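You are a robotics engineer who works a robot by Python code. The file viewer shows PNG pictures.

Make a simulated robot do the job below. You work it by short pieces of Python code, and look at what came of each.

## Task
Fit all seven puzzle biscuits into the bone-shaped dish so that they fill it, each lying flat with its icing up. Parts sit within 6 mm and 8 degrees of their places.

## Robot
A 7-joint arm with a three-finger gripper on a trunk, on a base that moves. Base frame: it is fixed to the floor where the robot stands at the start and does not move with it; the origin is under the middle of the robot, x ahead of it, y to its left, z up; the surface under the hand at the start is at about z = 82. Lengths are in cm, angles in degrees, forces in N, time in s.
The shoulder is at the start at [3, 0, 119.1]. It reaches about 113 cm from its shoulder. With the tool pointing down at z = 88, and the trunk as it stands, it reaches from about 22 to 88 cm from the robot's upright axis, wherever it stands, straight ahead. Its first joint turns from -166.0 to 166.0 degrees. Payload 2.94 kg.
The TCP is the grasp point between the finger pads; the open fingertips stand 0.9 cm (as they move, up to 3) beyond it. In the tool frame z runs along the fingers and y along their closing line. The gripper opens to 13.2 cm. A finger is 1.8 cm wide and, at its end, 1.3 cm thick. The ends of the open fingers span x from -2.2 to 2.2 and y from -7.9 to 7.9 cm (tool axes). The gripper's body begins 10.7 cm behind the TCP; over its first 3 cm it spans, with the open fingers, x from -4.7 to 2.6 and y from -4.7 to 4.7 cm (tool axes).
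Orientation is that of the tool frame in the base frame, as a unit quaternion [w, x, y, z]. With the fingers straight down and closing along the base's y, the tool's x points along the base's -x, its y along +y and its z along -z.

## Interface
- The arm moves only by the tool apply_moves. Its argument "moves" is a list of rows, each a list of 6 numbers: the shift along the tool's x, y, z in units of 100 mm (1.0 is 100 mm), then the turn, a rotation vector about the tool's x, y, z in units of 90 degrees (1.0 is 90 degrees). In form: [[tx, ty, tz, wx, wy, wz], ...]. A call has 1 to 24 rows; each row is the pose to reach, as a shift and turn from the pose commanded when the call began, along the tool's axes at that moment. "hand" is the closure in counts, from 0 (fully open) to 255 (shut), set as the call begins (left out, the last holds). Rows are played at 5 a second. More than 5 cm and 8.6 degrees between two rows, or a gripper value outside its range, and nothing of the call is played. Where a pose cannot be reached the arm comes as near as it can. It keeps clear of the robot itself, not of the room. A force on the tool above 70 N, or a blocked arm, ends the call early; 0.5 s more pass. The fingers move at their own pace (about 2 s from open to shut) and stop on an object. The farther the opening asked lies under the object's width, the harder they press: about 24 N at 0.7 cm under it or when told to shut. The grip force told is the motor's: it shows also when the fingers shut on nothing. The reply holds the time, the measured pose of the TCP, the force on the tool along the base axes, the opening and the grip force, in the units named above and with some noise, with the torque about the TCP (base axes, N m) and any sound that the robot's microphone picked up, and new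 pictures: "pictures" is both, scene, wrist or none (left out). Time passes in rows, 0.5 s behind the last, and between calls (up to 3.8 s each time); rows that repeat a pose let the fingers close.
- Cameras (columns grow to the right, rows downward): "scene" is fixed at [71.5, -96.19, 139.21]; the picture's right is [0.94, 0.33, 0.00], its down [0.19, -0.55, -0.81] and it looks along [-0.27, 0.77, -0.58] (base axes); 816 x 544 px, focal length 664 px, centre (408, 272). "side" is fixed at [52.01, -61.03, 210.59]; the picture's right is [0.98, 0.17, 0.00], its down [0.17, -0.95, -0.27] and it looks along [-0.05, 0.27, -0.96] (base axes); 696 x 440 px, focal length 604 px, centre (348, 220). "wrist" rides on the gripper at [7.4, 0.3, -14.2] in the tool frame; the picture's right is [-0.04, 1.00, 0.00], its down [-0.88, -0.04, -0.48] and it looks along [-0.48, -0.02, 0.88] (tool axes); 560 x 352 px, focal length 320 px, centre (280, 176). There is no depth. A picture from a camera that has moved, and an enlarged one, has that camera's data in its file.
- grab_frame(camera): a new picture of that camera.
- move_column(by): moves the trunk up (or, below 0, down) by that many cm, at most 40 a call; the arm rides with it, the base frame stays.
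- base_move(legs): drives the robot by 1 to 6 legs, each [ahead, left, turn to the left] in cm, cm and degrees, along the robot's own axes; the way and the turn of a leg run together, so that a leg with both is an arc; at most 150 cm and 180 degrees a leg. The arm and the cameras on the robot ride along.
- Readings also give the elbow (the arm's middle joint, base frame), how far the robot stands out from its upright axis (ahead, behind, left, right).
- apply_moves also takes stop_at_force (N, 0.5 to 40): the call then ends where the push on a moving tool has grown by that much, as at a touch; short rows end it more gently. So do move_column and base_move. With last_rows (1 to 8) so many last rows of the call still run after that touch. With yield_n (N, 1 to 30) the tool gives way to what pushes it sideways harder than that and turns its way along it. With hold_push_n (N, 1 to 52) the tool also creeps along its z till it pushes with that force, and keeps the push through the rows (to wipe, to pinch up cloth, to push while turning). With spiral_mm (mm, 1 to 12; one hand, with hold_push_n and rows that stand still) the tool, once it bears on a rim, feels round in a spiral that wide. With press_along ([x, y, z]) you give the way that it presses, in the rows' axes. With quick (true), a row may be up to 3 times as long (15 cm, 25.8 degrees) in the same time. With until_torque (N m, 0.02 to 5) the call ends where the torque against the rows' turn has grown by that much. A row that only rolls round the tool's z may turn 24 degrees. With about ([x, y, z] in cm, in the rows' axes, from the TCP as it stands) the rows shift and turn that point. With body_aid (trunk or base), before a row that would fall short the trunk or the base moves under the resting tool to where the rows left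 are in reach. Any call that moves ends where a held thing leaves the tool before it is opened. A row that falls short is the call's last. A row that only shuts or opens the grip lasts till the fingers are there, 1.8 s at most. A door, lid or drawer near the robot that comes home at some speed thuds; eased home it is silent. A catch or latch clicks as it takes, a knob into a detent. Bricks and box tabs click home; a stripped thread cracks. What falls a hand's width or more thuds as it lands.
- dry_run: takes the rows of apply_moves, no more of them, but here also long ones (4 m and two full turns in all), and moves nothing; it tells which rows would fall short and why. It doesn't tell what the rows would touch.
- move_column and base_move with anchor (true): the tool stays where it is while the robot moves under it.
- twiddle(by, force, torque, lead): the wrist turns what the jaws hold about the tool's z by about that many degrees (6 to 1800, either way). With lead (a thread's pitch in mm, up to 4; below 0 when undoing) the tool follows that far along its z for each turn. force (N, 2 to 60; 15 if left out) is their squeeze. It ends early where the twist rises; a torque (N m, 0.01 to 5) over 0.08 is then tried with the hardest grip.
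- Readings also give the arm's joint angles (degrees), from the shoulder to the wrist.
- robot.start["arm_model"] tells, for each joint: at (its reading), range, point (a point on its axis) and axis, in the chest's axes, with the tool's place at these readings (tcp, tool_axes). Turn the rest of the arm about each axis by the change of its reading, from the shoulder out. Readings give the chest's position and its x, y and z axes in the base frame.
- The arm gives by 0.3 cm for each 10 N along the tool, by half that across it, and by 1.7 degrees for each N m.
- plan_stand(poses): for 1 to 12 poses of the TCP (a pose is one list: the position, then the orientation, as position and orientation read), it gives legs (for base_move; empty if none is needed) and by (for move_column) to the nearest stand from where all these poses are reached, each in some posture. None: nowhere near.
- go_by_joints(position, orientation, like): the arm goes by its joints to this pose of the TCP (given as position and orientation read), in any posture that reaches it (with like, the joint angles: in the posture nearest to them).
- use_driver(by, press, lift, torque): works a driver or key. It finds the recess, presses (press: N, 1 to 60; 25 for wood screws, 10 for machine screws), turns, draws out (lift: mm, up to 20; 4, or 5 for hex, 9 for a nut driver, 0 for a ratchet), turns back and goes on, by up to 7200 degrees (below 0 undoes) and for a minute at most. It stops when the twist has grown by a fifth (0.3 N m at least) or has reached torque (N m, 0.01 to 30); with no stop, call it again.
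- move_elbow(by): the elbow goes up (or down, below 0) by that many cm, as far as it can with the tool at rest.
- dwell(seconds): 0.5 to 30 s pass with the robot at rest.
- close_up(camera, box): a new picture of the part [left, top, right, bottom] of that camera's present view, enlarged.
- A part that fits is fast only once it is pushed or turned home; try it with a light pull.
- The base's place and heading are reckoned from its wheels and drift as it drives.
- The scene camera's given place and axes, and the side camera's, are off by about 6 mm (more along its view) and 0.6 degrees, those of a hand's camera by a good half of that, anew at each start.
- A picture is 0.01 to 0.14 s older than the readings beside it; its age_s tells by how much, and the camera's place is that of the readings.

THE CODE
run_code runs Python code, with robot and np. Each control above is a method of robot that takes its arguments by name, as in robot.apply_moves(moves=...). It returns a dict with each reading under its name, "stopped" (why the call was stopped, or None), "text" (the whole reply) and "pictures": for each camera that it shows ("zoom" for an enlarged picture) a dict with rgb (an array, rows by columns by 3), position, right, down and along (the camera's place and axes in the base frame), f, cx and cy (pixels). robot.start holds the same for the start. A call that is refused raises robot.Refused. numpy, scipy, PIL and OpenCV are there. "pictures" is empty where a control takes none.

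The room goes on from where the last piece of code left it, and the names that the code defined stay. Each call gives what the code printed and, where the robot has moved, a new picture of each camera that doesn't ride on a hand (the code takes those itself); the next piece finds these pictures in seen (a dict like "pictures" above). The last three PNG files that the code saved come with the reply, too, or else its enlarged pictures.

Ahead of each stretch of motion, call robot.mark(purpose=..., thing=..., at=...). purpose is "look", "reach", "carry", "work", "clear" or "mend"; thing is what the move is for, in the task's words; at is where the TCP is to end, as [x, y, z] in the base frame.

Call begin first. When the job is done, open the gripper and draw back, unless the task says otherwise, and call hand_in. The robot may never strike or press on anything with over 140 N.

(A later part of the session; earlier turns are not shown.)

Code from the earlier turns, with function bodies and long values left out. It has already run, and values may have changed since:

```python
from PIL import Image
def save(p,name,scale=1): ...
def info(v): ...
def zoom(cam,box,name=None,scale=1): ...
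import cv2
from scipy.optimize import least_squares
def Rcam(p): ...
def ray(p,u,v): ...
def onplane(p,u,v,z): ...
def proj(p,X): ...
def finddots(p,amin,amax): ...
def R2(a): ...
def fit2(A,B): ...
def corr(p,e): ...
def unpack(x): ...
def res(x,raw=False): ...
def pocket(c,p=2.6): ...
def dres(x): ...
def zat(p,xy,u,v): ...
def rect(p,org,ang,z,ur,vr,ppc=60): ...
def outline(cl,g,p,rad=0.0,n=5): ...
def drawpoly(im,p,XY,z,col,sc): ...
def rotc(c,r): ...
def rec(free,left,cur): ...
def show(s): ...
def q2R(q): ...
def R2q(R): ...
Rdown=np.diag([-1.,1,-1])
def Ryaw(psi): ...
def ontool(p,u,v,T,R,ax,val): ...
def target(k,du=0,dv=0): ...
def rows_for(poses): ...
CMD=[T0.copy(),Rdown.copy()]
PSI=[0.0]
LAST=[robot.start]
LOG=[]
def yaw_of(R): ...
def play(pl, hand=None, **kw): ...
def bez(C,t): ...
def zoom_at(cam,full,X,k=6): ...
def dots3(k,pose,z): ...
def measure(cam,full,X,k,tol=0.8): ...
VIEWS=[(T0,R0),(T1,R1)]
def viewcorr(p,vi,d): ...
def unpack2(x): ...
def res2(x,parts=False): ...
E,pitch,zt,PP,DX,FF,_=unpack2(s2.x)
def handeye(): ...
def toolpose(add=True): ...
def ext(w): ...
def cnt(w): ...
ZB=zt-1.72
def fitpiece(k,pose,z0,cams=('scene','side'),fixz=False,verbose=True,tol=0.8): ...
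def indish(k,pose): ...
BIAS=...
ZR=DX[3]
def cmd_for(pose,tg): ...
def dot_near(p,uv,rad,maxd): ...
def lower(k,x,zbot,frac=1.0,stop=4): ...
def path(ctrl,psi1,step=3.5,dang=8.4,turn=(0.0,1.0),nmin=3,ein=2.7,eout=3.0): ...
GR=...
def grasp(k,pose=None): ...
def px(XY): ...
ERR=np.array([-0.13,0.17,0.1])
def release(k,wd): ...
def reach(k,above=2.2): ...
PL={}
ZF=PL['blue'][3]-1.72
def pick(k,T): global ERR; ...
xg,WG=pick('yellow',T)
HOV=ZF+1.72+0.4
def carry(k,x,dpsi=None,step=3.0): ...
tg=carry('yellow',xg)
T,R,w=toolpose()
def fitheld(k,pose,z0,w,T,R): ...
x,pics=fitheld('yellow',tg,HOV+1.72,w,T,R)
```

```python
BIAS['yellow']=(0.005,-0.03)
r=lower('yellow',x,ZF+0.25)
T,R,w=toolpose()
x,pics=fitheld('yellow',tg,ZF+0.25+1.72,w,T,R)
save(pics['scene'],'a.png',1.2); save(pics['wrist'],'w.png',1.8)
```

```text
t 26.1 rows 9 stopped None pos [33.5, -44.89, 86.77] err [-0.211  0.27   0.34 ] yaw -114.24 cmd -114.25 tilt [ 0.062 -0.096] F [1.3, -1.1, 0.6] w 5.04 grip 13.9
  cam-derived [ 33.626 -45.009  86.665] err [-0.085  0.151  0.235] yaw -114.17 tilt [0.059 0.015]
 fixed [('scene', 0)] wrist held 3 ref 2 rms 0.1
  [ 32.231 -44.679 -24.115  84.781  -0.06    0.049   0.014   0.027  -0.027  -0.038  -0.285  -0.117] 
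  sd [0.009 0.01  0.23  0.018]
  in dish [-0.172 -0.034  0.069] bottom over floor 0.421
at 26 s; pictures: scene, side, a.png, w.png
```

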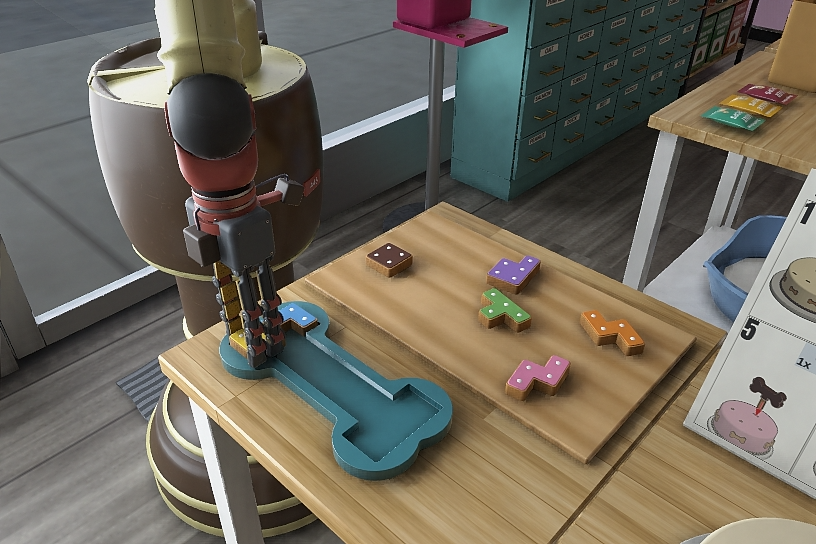

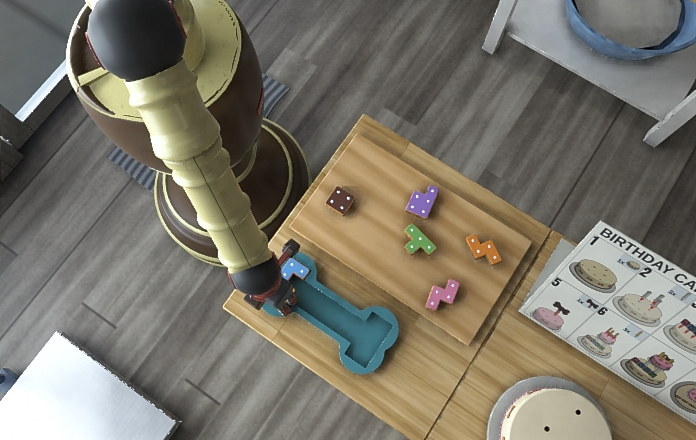

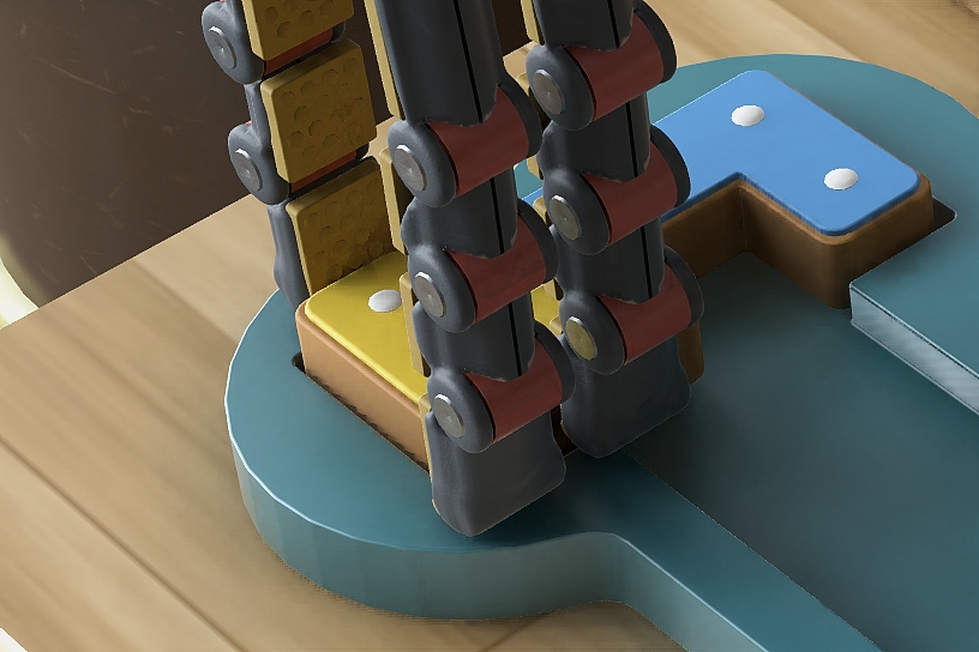

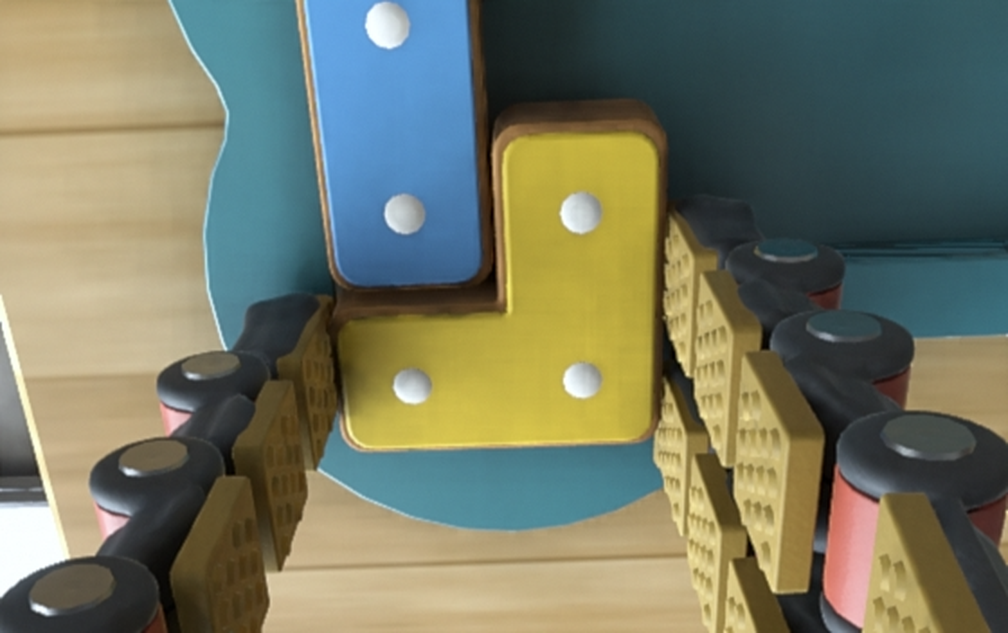

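```python
def release(k,wd,d=(0,0,0)):
    p=CMD[0]+np.r_[R2(DX[2])@np.array(d[:2]),d[2]]
    robot.mark(purpose='clear',thing=k+' puzzle biscuit',at=(p+ERR).tolist())
    return play([(p,PSI[0])]*(2 if any(d) else 1),hand=cnt(wd))
ERR=np.array([-0.14,0.19,0.14])
g,a=grasp('pink'); g2,a2=grasp('pink',target('pink'))
print(robot.dry_run(moves=rows_for([(CMD[0]+[0,0,5],CMD[1]),(g+[0,0,4],Ryaw(a)),(g,Ryaw(a)),(g+[0,0,5],Ryaw(a)),(g2+[0,0,5],Ryaw(a2)),(g2,Ryaw(a2))]))['text'])
release('yellow',5.9,(0.05,0,-0.2))
r=reach('pink')
T,R,w=toolpose()
def check(ks):
    for k in ks:
        x,pics,O=fitpiece(k,PL[k][:3] if k in PL else target(k),ZF+1.72,verbose=False,tol=0.6); print(k,len(O),'in dish',indish(k,x[:3]),'over floor',round(x[3]-1.72-ZF,3))
        if len(O)>=4: PL[k]=x
    return pics
pics=check(['blue','yellow'])
save(pics['scene'],'a.png',1.2); save(pics['side'],'b.png',1.2); save(w,'w.png',1.6)
```

```text
every row is in reach
t 27.1 rows 2 stopped None pos [33.6, -45.11, 86.54] err [-0.157  0.071  0.31 ] yaw -114.24 cmd -114.25 tilt [0.096 0.062] F [-0.6, 0.3, -0.2] w 5.88 grip 0.1
t 30.7 rows 16 stopped None pos [67.96, -37.46, 88.94] err [-0.289  0.102  0.285] yaw -103.24 cmd -103.29 tilt [-0.161  0.019] F [0.2, -0.3, 0.6] w 7.2 grip 0.1
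  cam-derived [ 67.907 -37.28   88.841] err [-0.342  0.282  0.186] yaw -103.37 tilt [-0.125  0.007]
blue 8 in dish [-0.14  -0.061  0.401] over floor 0.0
yellow 6 in dish [-0.169 -0.035 -0.005] over floor -0.003
at 31 s; pictures: scene, side, a.png, b.png, w.png
```

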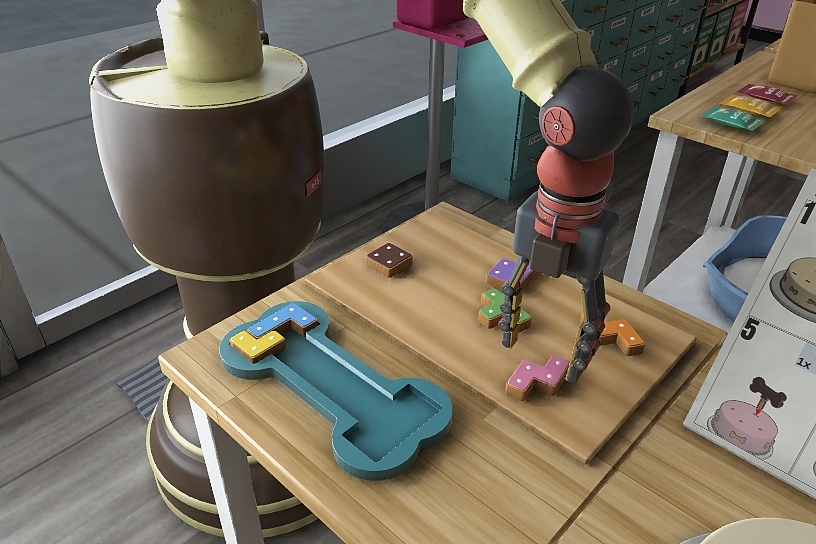

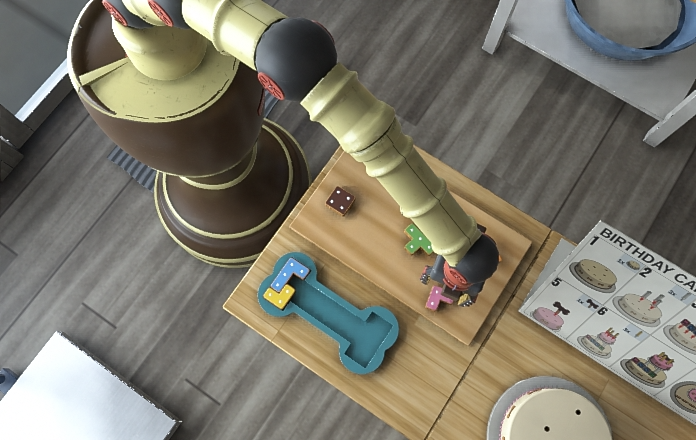

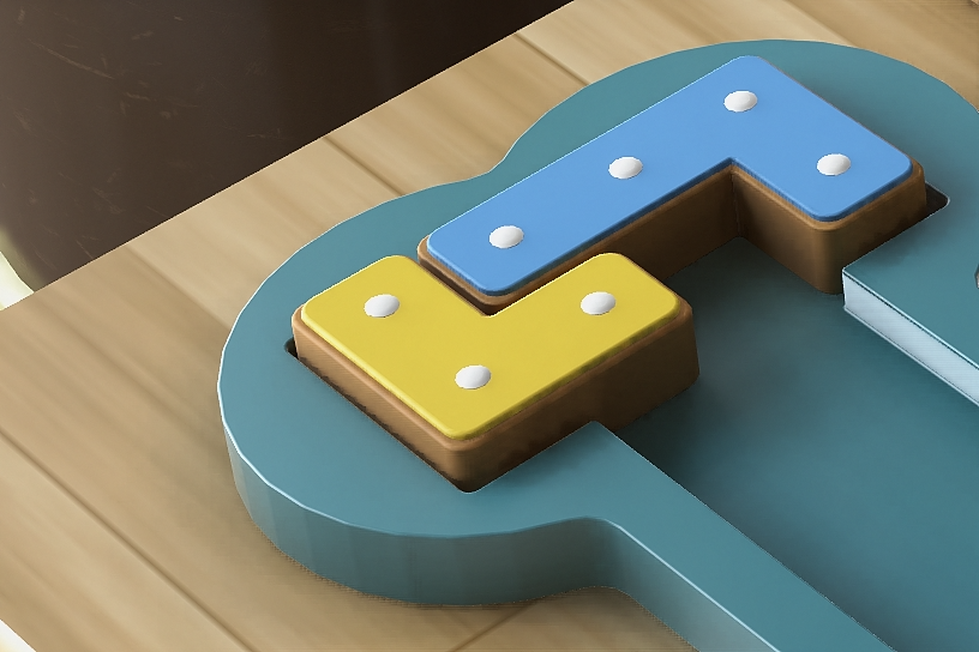

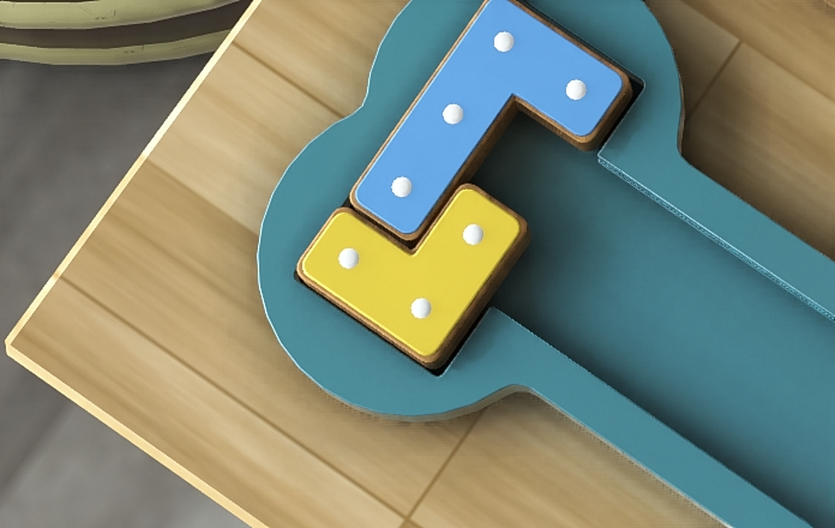

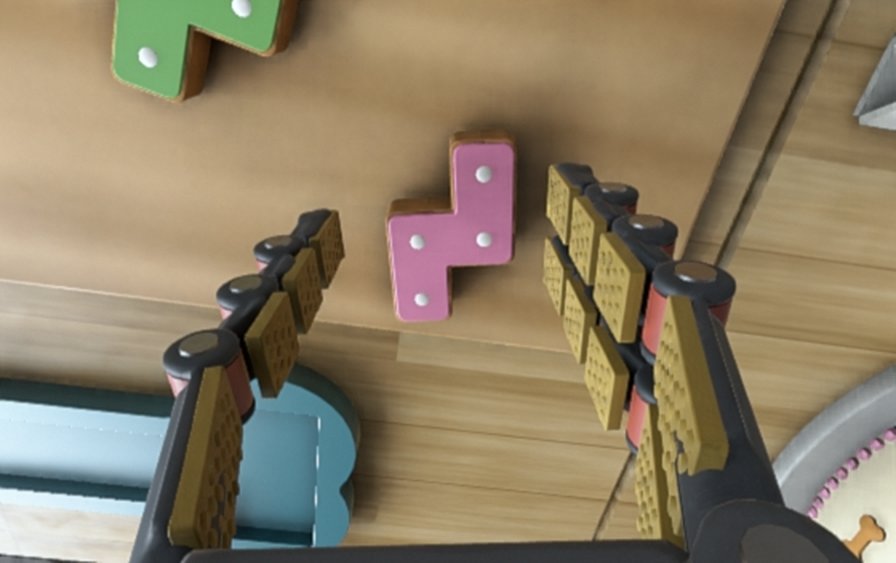

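```python
GR['pink']=([pitch+1.05,-pitch/2],-180)
EM=np.array([-0.15,0.2,0.14])
def pick(k,T):
    global ERR
    ERR=0.5*((T+np.array(LAST[0]['position']))/2-CMD[0])+0.5*EM
    g,a=grasp(k); c=g-ERR
    play(path([c+[0,0,1.6],c],a,step=1.3))
    r=play([(CMD[0],PSI[0])],hand=cnt(4.55))
    T,R,w=toolpose()
    x,pics,O=fitpiece(k,PP[k],zt,fixz=True)
    save(pics['scene'],'a.png',1.2)
    z,o=measure('wrist',w,dots3(k,x[:3],zt),2.0); print(np.array(o)); save(z,'w.png',1.8)
    print('TCP in biscuit frame',R2(-x[2])@((T[:2]+np.array(r['position'][:2]))/2-x[:2]),'wanted',GR[k][0],'moved',x[:3]-PP[k])
    return x,(z,o)
xg,WG=pick('pink',T)
```

```text
t 32.2 rows 5 stopped None pos [68.17, -37.58, 86.57] err [-0.149  0.086  0.163] yaw -103.49 cmd -103.29 tilt [-0.232  0.109] F [0.8, -0.3, -0.5] w 7.2 grip 0.0
t 33.7 rows 1 stopped None pos [68.16, -37.64, 86.54] err [-0.159  0.026  0.133] yaw -103.49 cmd -103.29 tilt [-0.232  0.109] F [0.2, -0.1, -0.2] w 5.04 grip 13.8
  cam-derived [ 68.243 -37.634  86.67 ] err [-0.076  0.032  0.263] yaw -103.44 tilt [-0.13   0.106]
  scene [(0, 0.94, 0.03), (1, 0.93, 0.04), (2, 0.89, 0.02), (3, 0.9, 0.04)]
  side [(0, 1.03, 0.04), (1, 1.05, 0.03)]
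  pink [ 65.998 -40.681  76.523  84.667] sd [0.004 0.005 0.079 0.003] n 6 rms px 0.22
[[  0.    244.861 257.299   1.05    0.13 ]
 [  1.    238.498 179.725   1.09    0.14 ]
 [  2.    331.083 176.221   1.08    0.14 ]
 [  3.    330.838  86.097   1.08    0.14 ]]
TCP in biscuit frame [ 3.474 -1.433] wanted [np.float64(3.6466329216163667), np.float64(-1.2983164608081832)] moved [ 0.014  0.039 -0.182]
at 34 s; pictures: scene, side, a.png, w.png
```

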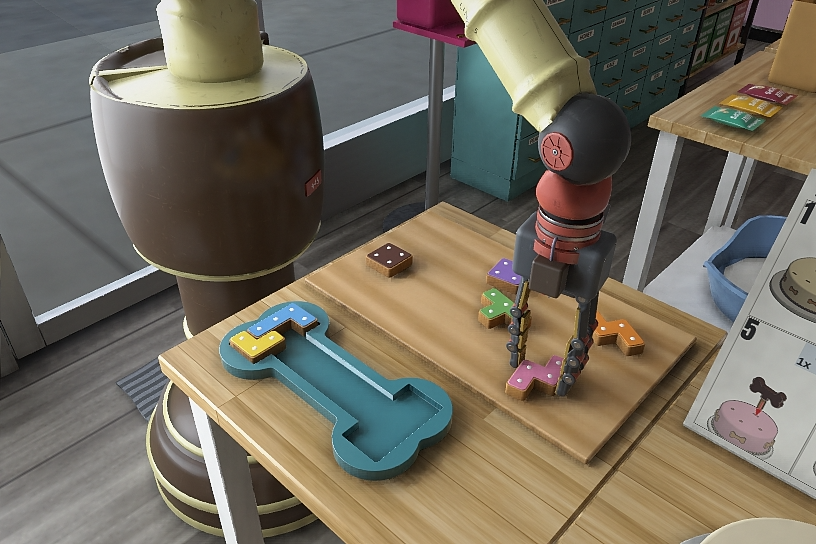

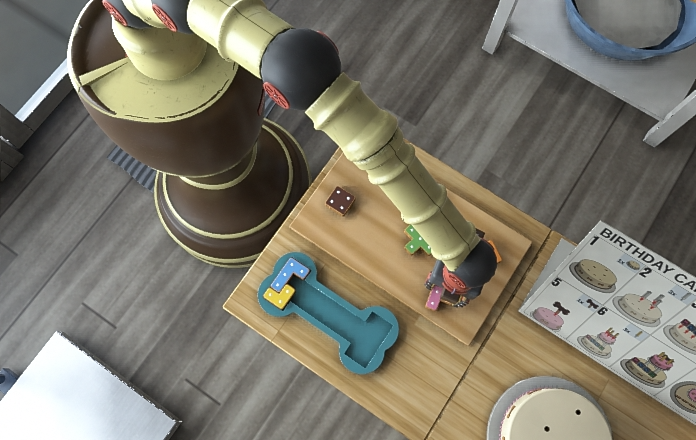

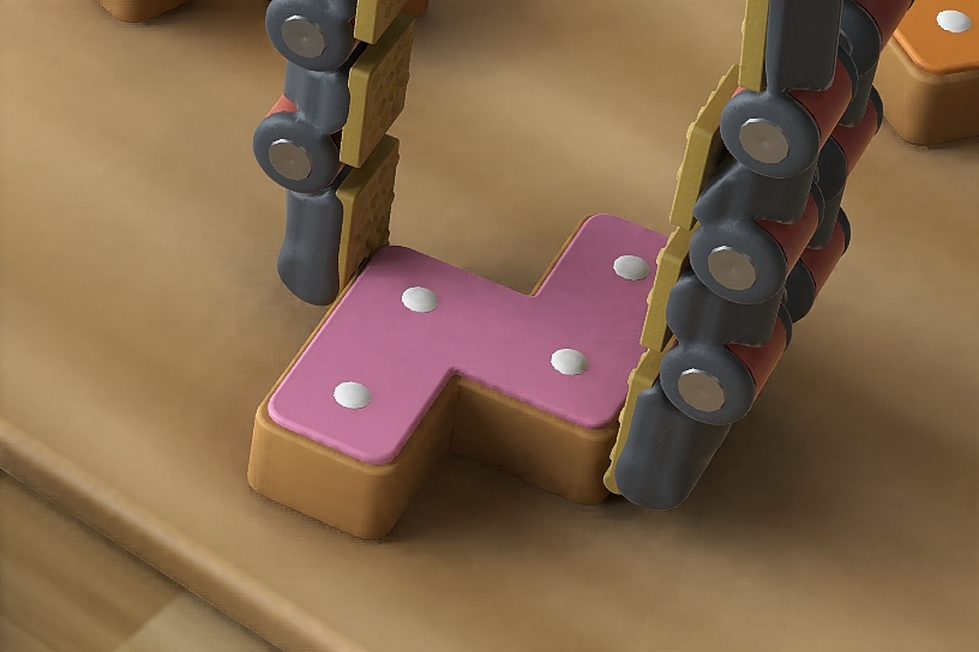

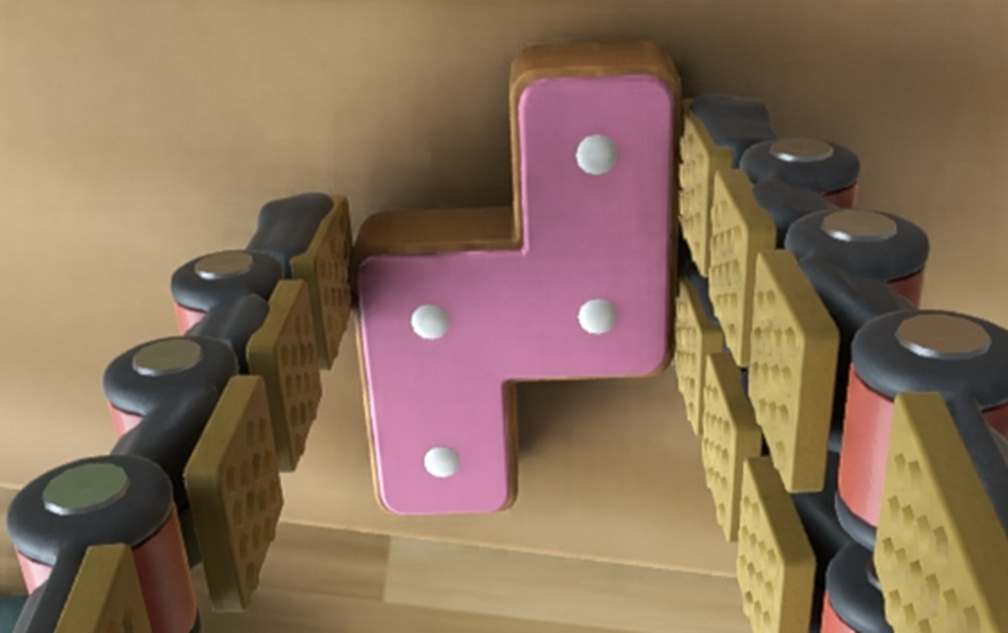

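```python
def inhand(k,WG,x):
    # biscuit pose in the hand from the wrist dots alone (flat), in a frame with the hand's yaw 0
    z,o=WG; t,Rc=handeye(); p=dict(z); p['position']=Rdown@t; M=Rdown@Rc; p['right'],p['down'],p['along']=M[:,0],M[:,1],M[:,2]
    c=corr(p,E['wrist'])
    f=lambda q: np.concatenate([proj(c,dots3(k,q[:3],q[3])[i])[0]-[u,v] for i,u,v,a,_ in o if a>0.92])
    s=least_squares(f,np.r_[R2(-PSI[0])@(x[:2]-CMD[0][:2]),x[2]-PSI[0],-1.9])
    print(' in hand',s.x,'rms',s.fun.std().round(2),'TCP in biscuit frame',R2(-s.x[2])@-s.x[:2])
    return s.x
def carry(k,h,step=3.0):
    tg=target(k,*BIAS[k]); psi=PSI[0]+(tg[2]-h[2]-PSI[0]+180)%360-180
    xy=tg[:2]-R2(psi)@h[:2]-EM[:2]; zg=CMD[0][2]
    goal=np.r_[xy,zg+HOV-ZB]; print(goal,psi)
    pl=path([CMD[0]+[0,0,7],CMD[0]+[0,0,7],goal+[0,0,5],goal+[0,0,4],goal+[0,0,2],goal],psi,step=step,dang=8,turn=(0.08,0.88),eout=4.5)
    robot.mark(purpose='carry',thing=k+' puzzle biscuit',at=(np.r_[xy,zg+ZF-ZB+0.2]+EM).tolist())
    play(pl)
    return tg
h=inhand('pink',WG,xg)
BIAS['pink']=(0.0,-0.03)
tg=carry('pink',h)
T,R,w=toolpose()
x,pics=fitheld('pink',tg,HOV+1.72,w,T,R)
save(pics['scene'],'a.png',1.2); save(w,'w.png',2)
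```

```text
in hand [  3.483  -1.34  179.967  -1.872] rms 0.18 TCP in biscuit frame [ 3.484 -1.338]
[ 39.666 -43.918  88.22 ] -204.15135163843414
t 37.8 rows 19 stopped None pos [39.59, -43.73, 88.26] err [-0.076  0.188  0.04 ] yaw 156.1 cmd -204.15 tilt [-0.224  0.047] F [0.7, 0.5, -0.4] w 5.04 grip 14.7
  cam-derived [ 39.468 -43.846  88.197] err [-0.197  0.072 -0.023] yaw 156.02 tilt [-0.29   0.178]
 fixed [('scene', 1), ('scene', 3), ('side', 3)] wrist held 4 ref 3 rms 0.19
  [ 36.767 -41.079 -23.873  86.374  -0.004   0.143   0.07    0.097  -0.032   0.051  -0.436   0.015] 
  sd [0.008 0.01  0.089 0.012]
  in dish [-0.097 -0.073  0.311] bottom over floor 2.015
at 38 s; pictures: scene, side, a.png, w.png
```

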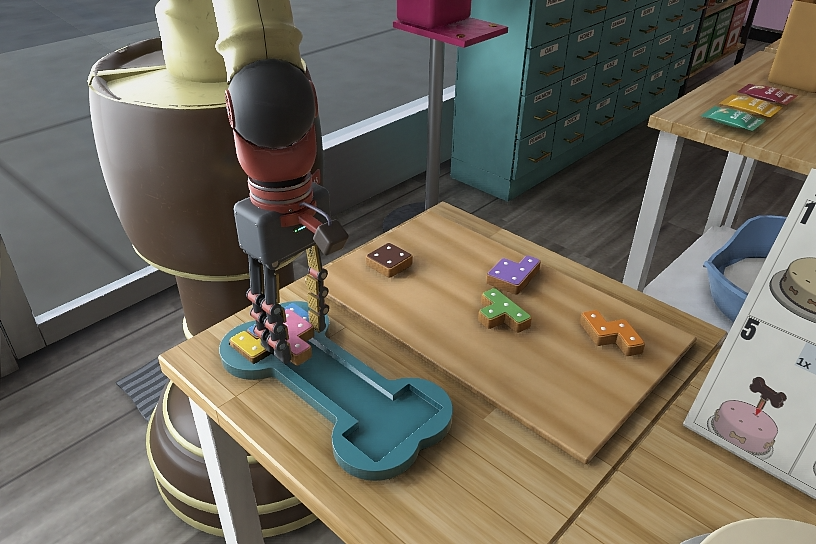

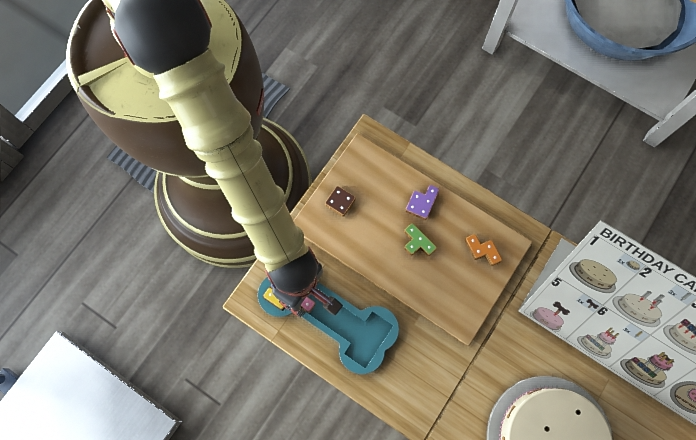

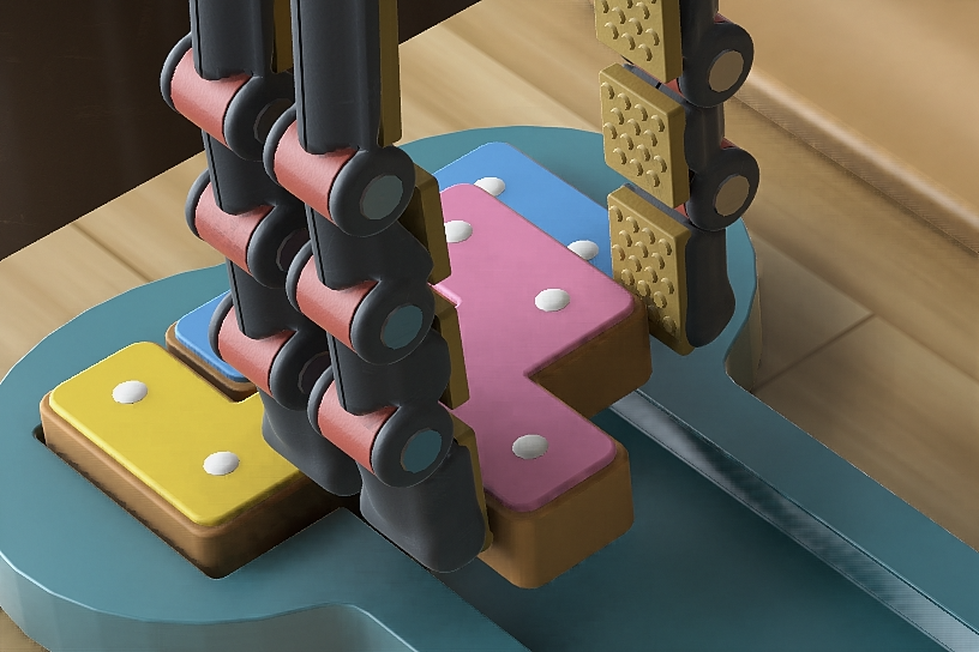

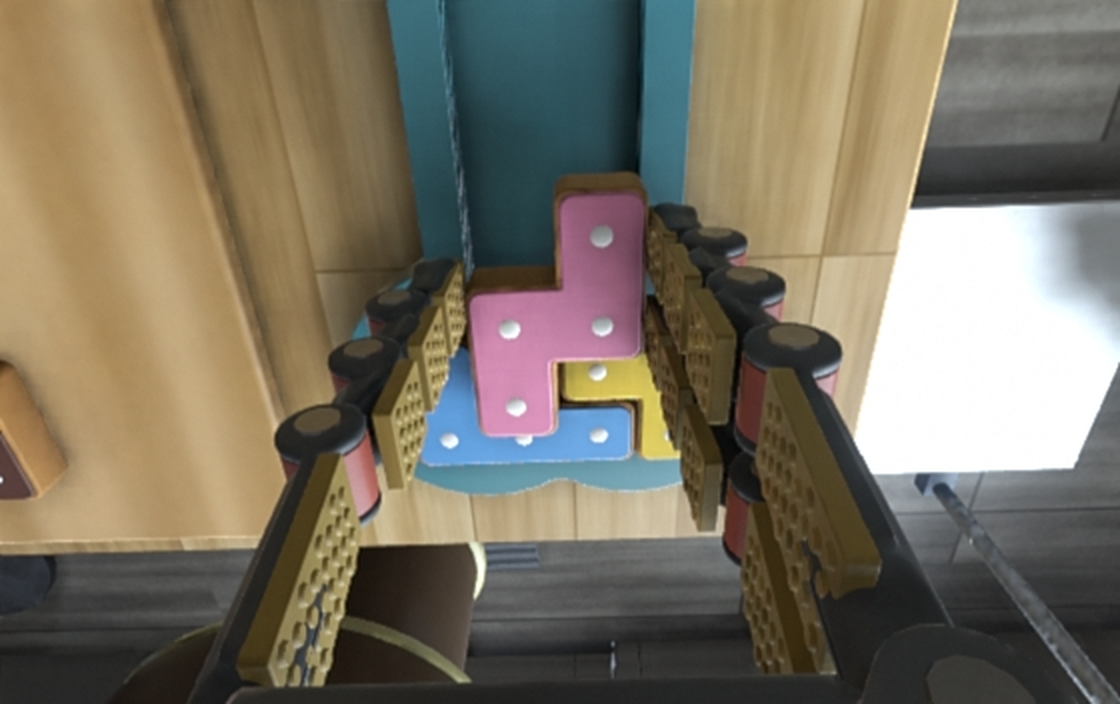

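```python
BIAS['pink']=(0.02,-0.035)
r=lower('pink',x,ZF+0.25)
T,R,w=toolpose()
x,pics=fitheld('pink',tg,ZF+0.25+1.72,w,T,R)
save(pics['scene'],'a.png',1.2); save(pics['wrist'],'w.png',1.8)
```

```text
t 40.1 rows 9 stopped None pos [39.58, -43.71, 86.75] err [-0.206  0.225  0.295] yaw 155.63 cmd -204.46 tilt [-0.2   0.16] F [-0.1, -0.7, -0.9] w 5.04 grip 14.4
  cam-derived [ 39.713 -43.712  86.758] err [-0.073  0.224  0.303] yaw 155.59 tilt [-0.406  0.115]
 fixed [('scene', 1), ('scene', 3), ('side', 3)] wrist held 4 ref 4 rms 0.13
  [ 36.971 -41.031 -24.487  84.772  -0.071   0.03   -0.077   0.077  -0.09   -0.122  -0.398   0.053] 
  sd [0.008 0.009 0.086 0.012]
  in dish [ 0.055  0.026 -0.302] bottom over floor 0.413
at 40 s; pictures: scene, side, a.png, w.png
```

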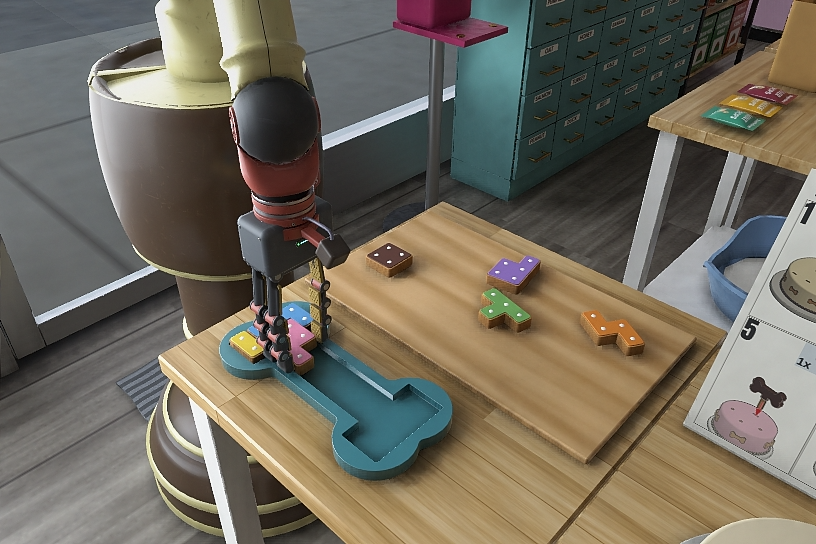

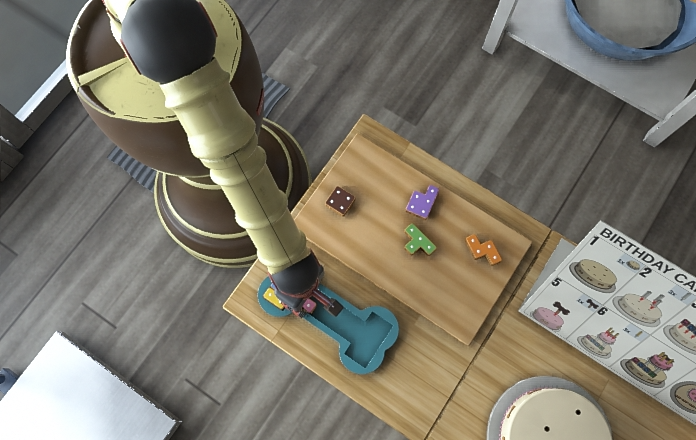

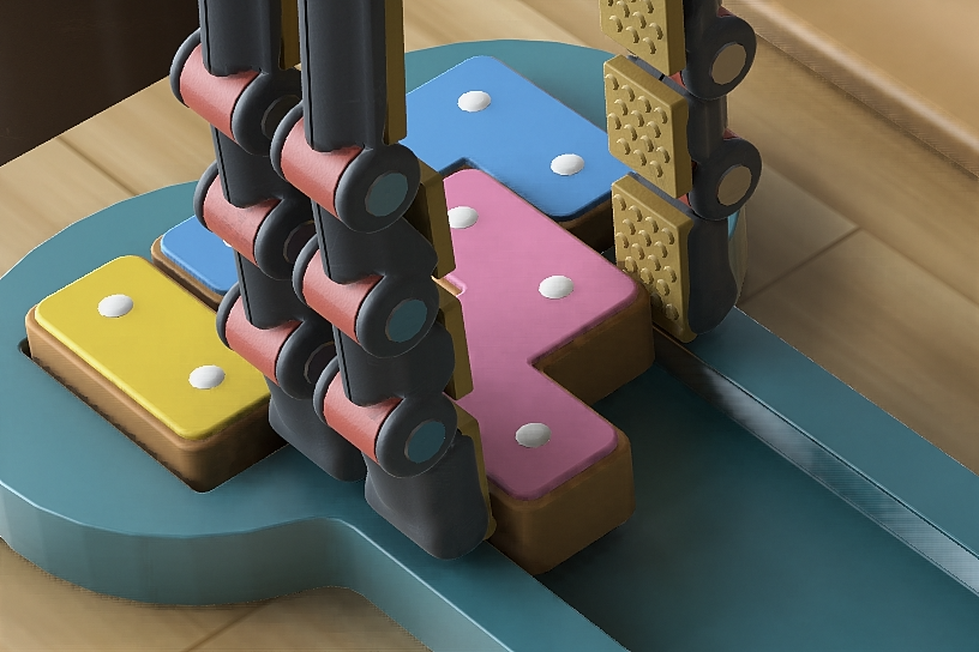

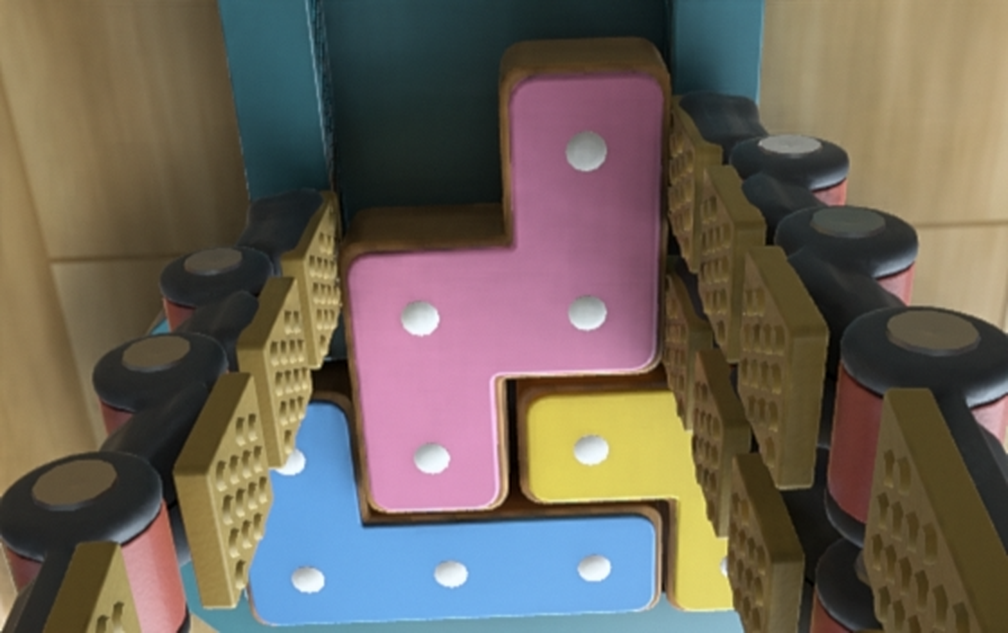

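```python
ERR=EM.copy()
release('pink',5.9,(-0.1,-0.04,-0.22))
r=reach('purple')
T,R,w=toolpose()
pics=check(['blue','yellow','pink'])
save(pics['scene'],'c.png',1.2)
assert r['stopped'] is None and np.linalg.norm(T-CMD[0]-EM)<0.4 and abs(PL['pink'][3]-1.72-ZF)<0.05
xg,WG=pick('purple',T)
h=inhand('purple',WG,xg)
```

```text
t 41.0 rows 2 stopped None pos [39.54, -43.76, 86.5] err [-0.138  0.171  0.265] yaw 155.63 cmd -204.46 tilt [-0.312  0.185] F [0.1, 0.4, 0.7] w 5.9 grip 0.0
t 44.7 rows 17 stopped None pos [60.62, -19.07, 88.99] err [-0.13   0.199  0.335] yaw -104.54 cmd -104.42 tilt [-0.251 -0.05 ] F [0.3, -0.6, 0.6] w 7.19 grip 0.1
  cam-derived [ 60.603 -19.126  88.989] err [-0.148  0.143  0.334] yaw -104.51 tilt [-0.254 -0.121]
blue 8 in dish [-0.14  -0.061  0.398] over floor 0.0
yellow 6 in dish [-0.17  -0.035  0.011] over floor -0.005
pink 8 in dish [ 0.006 -0.123  0.036] over floor -0.0
t 46.0 rows 5 stopped None pos [60.51, -19.0, 86.79] err [-0.235  0.254  0.432] yaw -104.54 cmd -104.42 tilt [-0.091 -0.07 ] F [-0.8, -0.1, 0.2] w 7.19 grip 0.0
t 47.4 rows 1 stopped None pos [60.47, -19.0, 86.62] err [-0.275  0.254  0.262] yaw -104.54 cmd -104.42 tilt [-0.321  0.041] F [-0.5, 0.0, 0.2] w 5.02 grip 13.6
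  cam-derived [ 60.536 -19.089  86.617] err [-0.209  0.165  0.26 ] yaw -104.52 tilt [-0.342  0.007]
  scene [(0, 0.9, 0.09), (1, 0.9, 0.08), (2, 0.9, 0.1)]
  side [(0, 1.06, 0.1), (2, 1.05, 0.1)]
  purple [ 58.764 -20.602 -14.675  84.667] sd [0.004 0.006 0.134 0.003] n 5 rms px 0.07
[[  0.    229.025 246.35    1.08    0.02 ]
 [  1.    222.041 161.605   1.09    0.01 ]
 [  2.    319.388 243.251   1.08    0.01 ]
 [  3.    318.754 158.368   1.08    0.01 ]
 [  4.    318.026  59.81    1.1     0.02 ]]
TCP in biscuit frame [1.287 1.947] wanted [np.float64(1.2983164608081832), np.float64(1.9474746912122747)] moved [-0.094  0.029 -0.256]
 in hand [ 1.898 -1.33  89.966 -1.909] rms 0.1 TCP in biscuit frame [1.328 1.899]
at 47 s; pictures: scene, side, c.png, a.png, w.png
```

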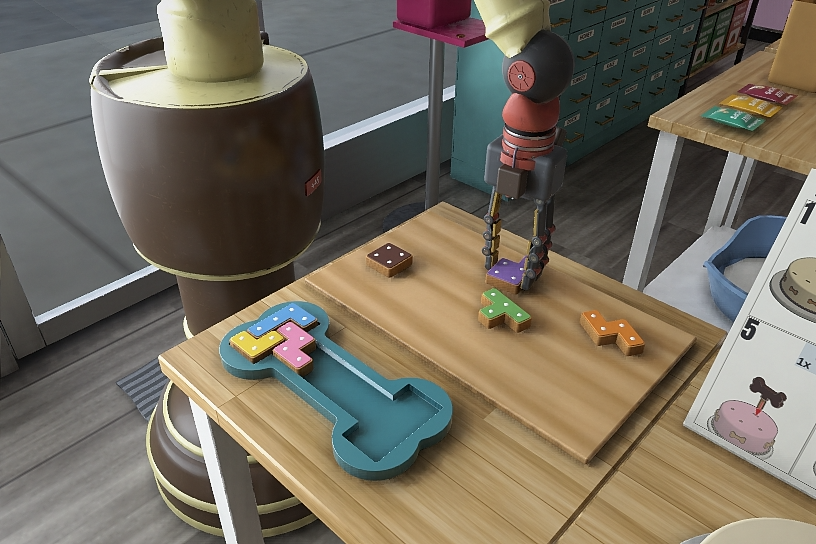

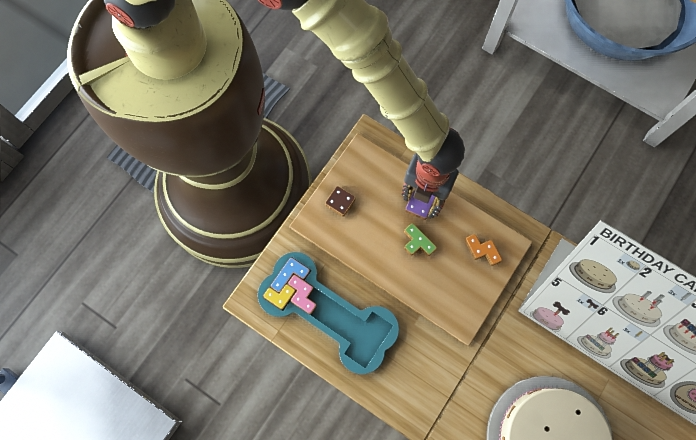

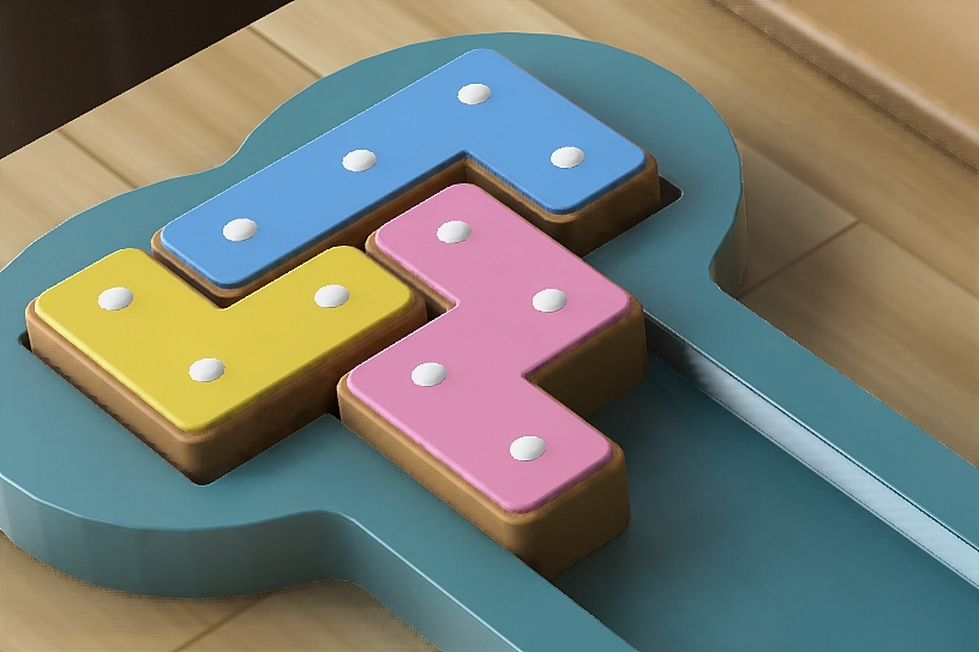

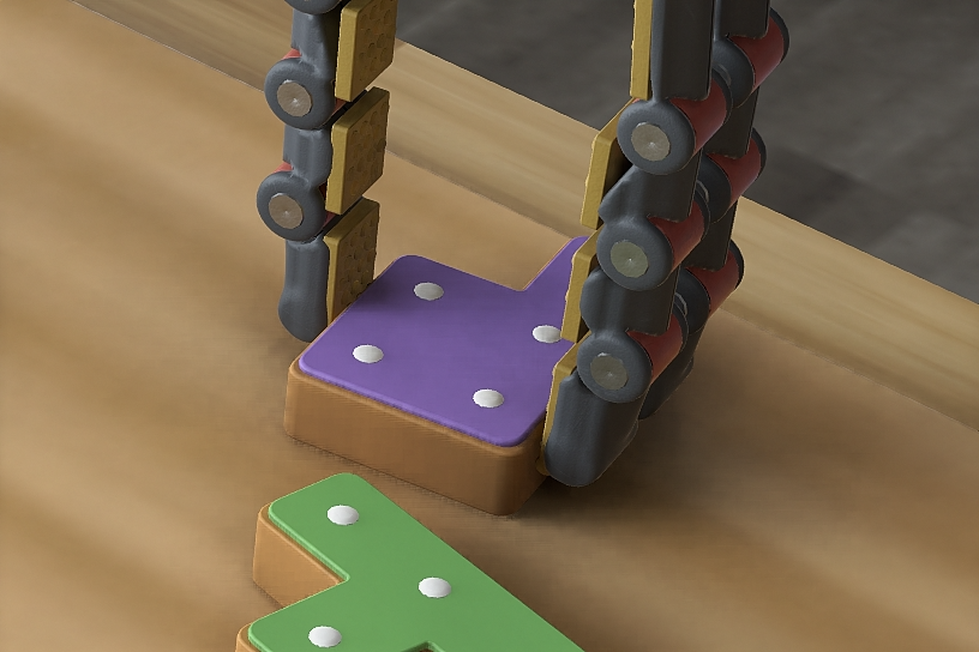

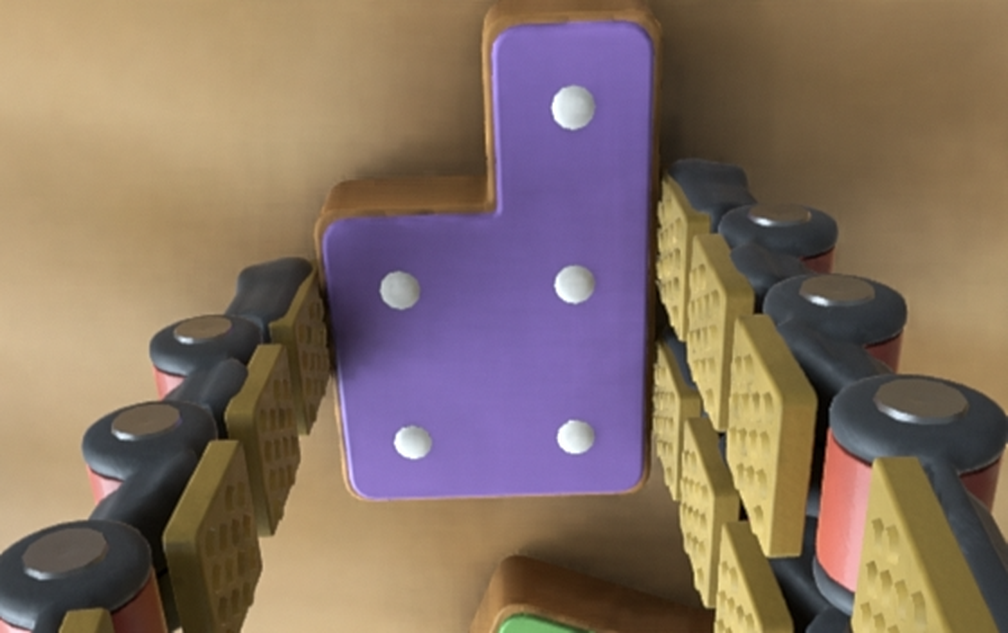

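```python
BIAS['purple']=(0.03,0.02)
HOV=ZR+0.6
EM=np.array([-0.16,0.18,0.2]); ERR=EM.copy()
tg=carry('purple',h)
T,R,w=toolpose()
x,pics=fitheld('purple',tg,HOV+1.72,w,T,R)
def overlay(p,cam,name,sc=1.5):
    im=cv2.resize(np.asarray(p['rgb']).astype(np.uint8),None,fx=sc,fy=sc,interpolation=cv2.INTER_CUBIC)
    drawpoly(im,corr(p,E[cam]),pocket(DX[4],pitch)@R2(DX[2]).T+DX[:2],DX[3],(255,0,0),sc); Image.fromarray(im).save(name)
overlay(pics['scene'],'scene','a.png'); save(w,'w.png',1.6)
```

```text
[ 52.728 -52.474  87.557] -24.150630899493933
t 51.1 rows 17 stopped None pos [52.63, -52.33, 87.7] err [-0.098  0.144  0.143] yaw -24.13 cmd -24.15 tilt [-0.136 -0.088] F [-0.5, -1.2, 0.1] w 5.02 grip 14.3
  cam-derived [ 52.536 -52.429  87.677] err [-0.192  0.045  0.12 ] yaw -24.13 tilt [-0.218 -0.102]
 fixed [('scene', 0), ('scene', 2), ('scene', 3)] wrist held 5 ref 0 rms 0.07
  [ 53.738 -54.399  65.96   85.797   0.031   0.012   0.044  -0.014  -0.025   0.063  -0.208   0.134] 
  sd [0.022 0.055 0.1   0.065]
  in dish [ 0.057 -0.097  0.144] bottom over floor 1.437
at 51 s; pictures: scene, side, a.png, w.png
```

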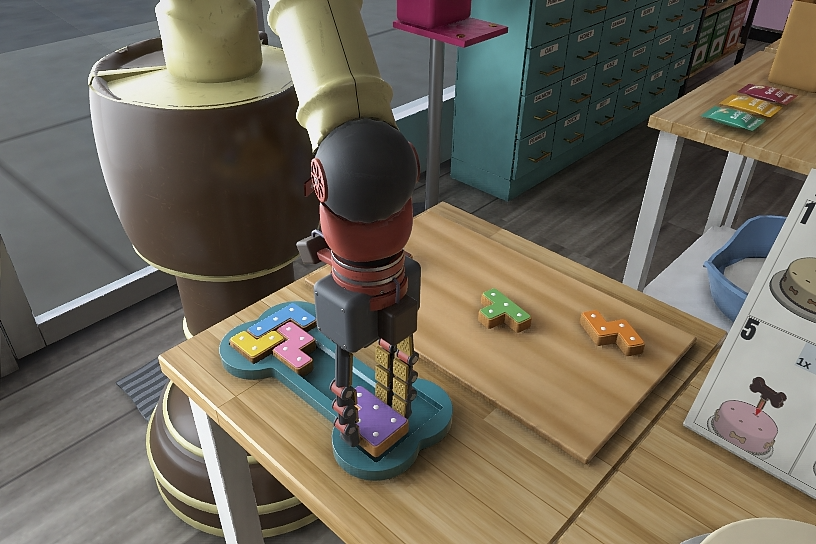

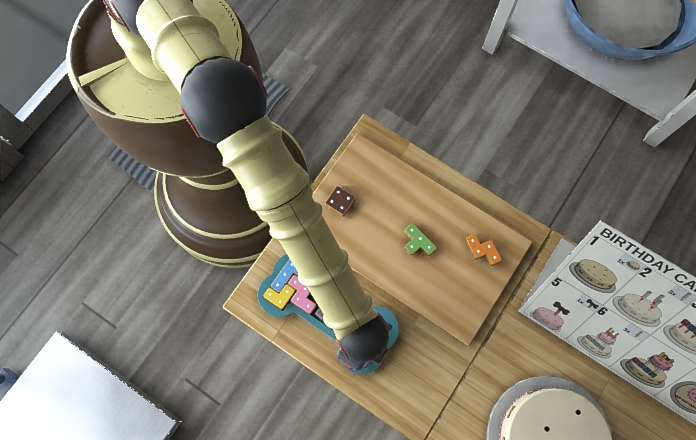

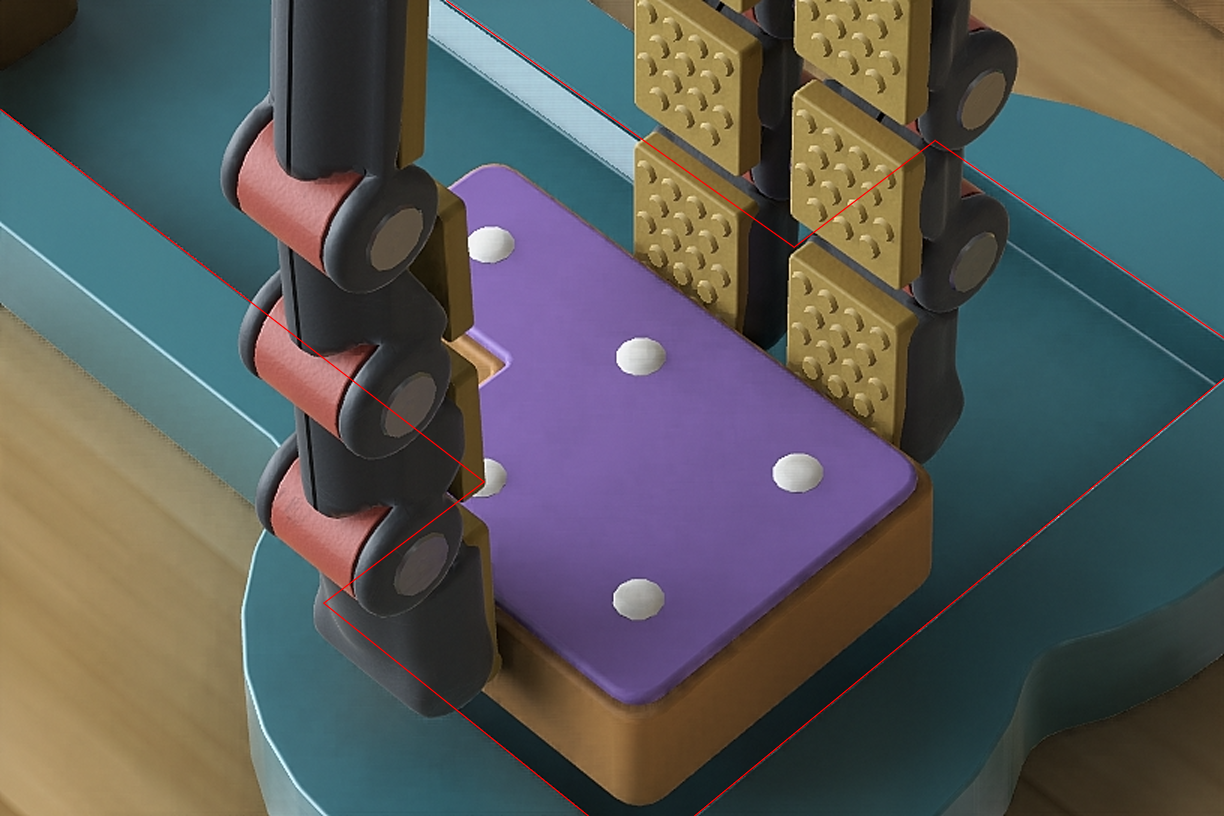

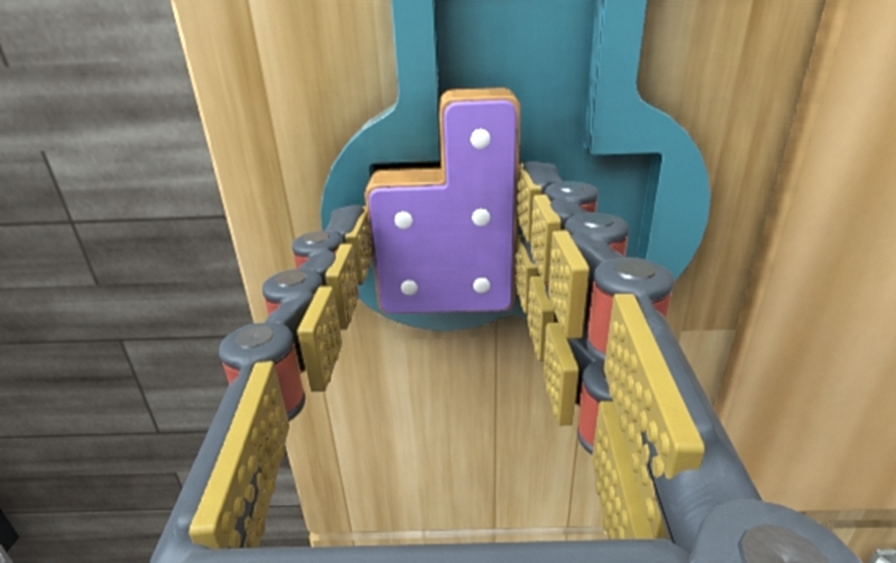

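```python
WZ=zoom('wrist',[215,30,435,168],'wz.png',2.5)
```

```text
at 51 s; pictures: wz.png
```

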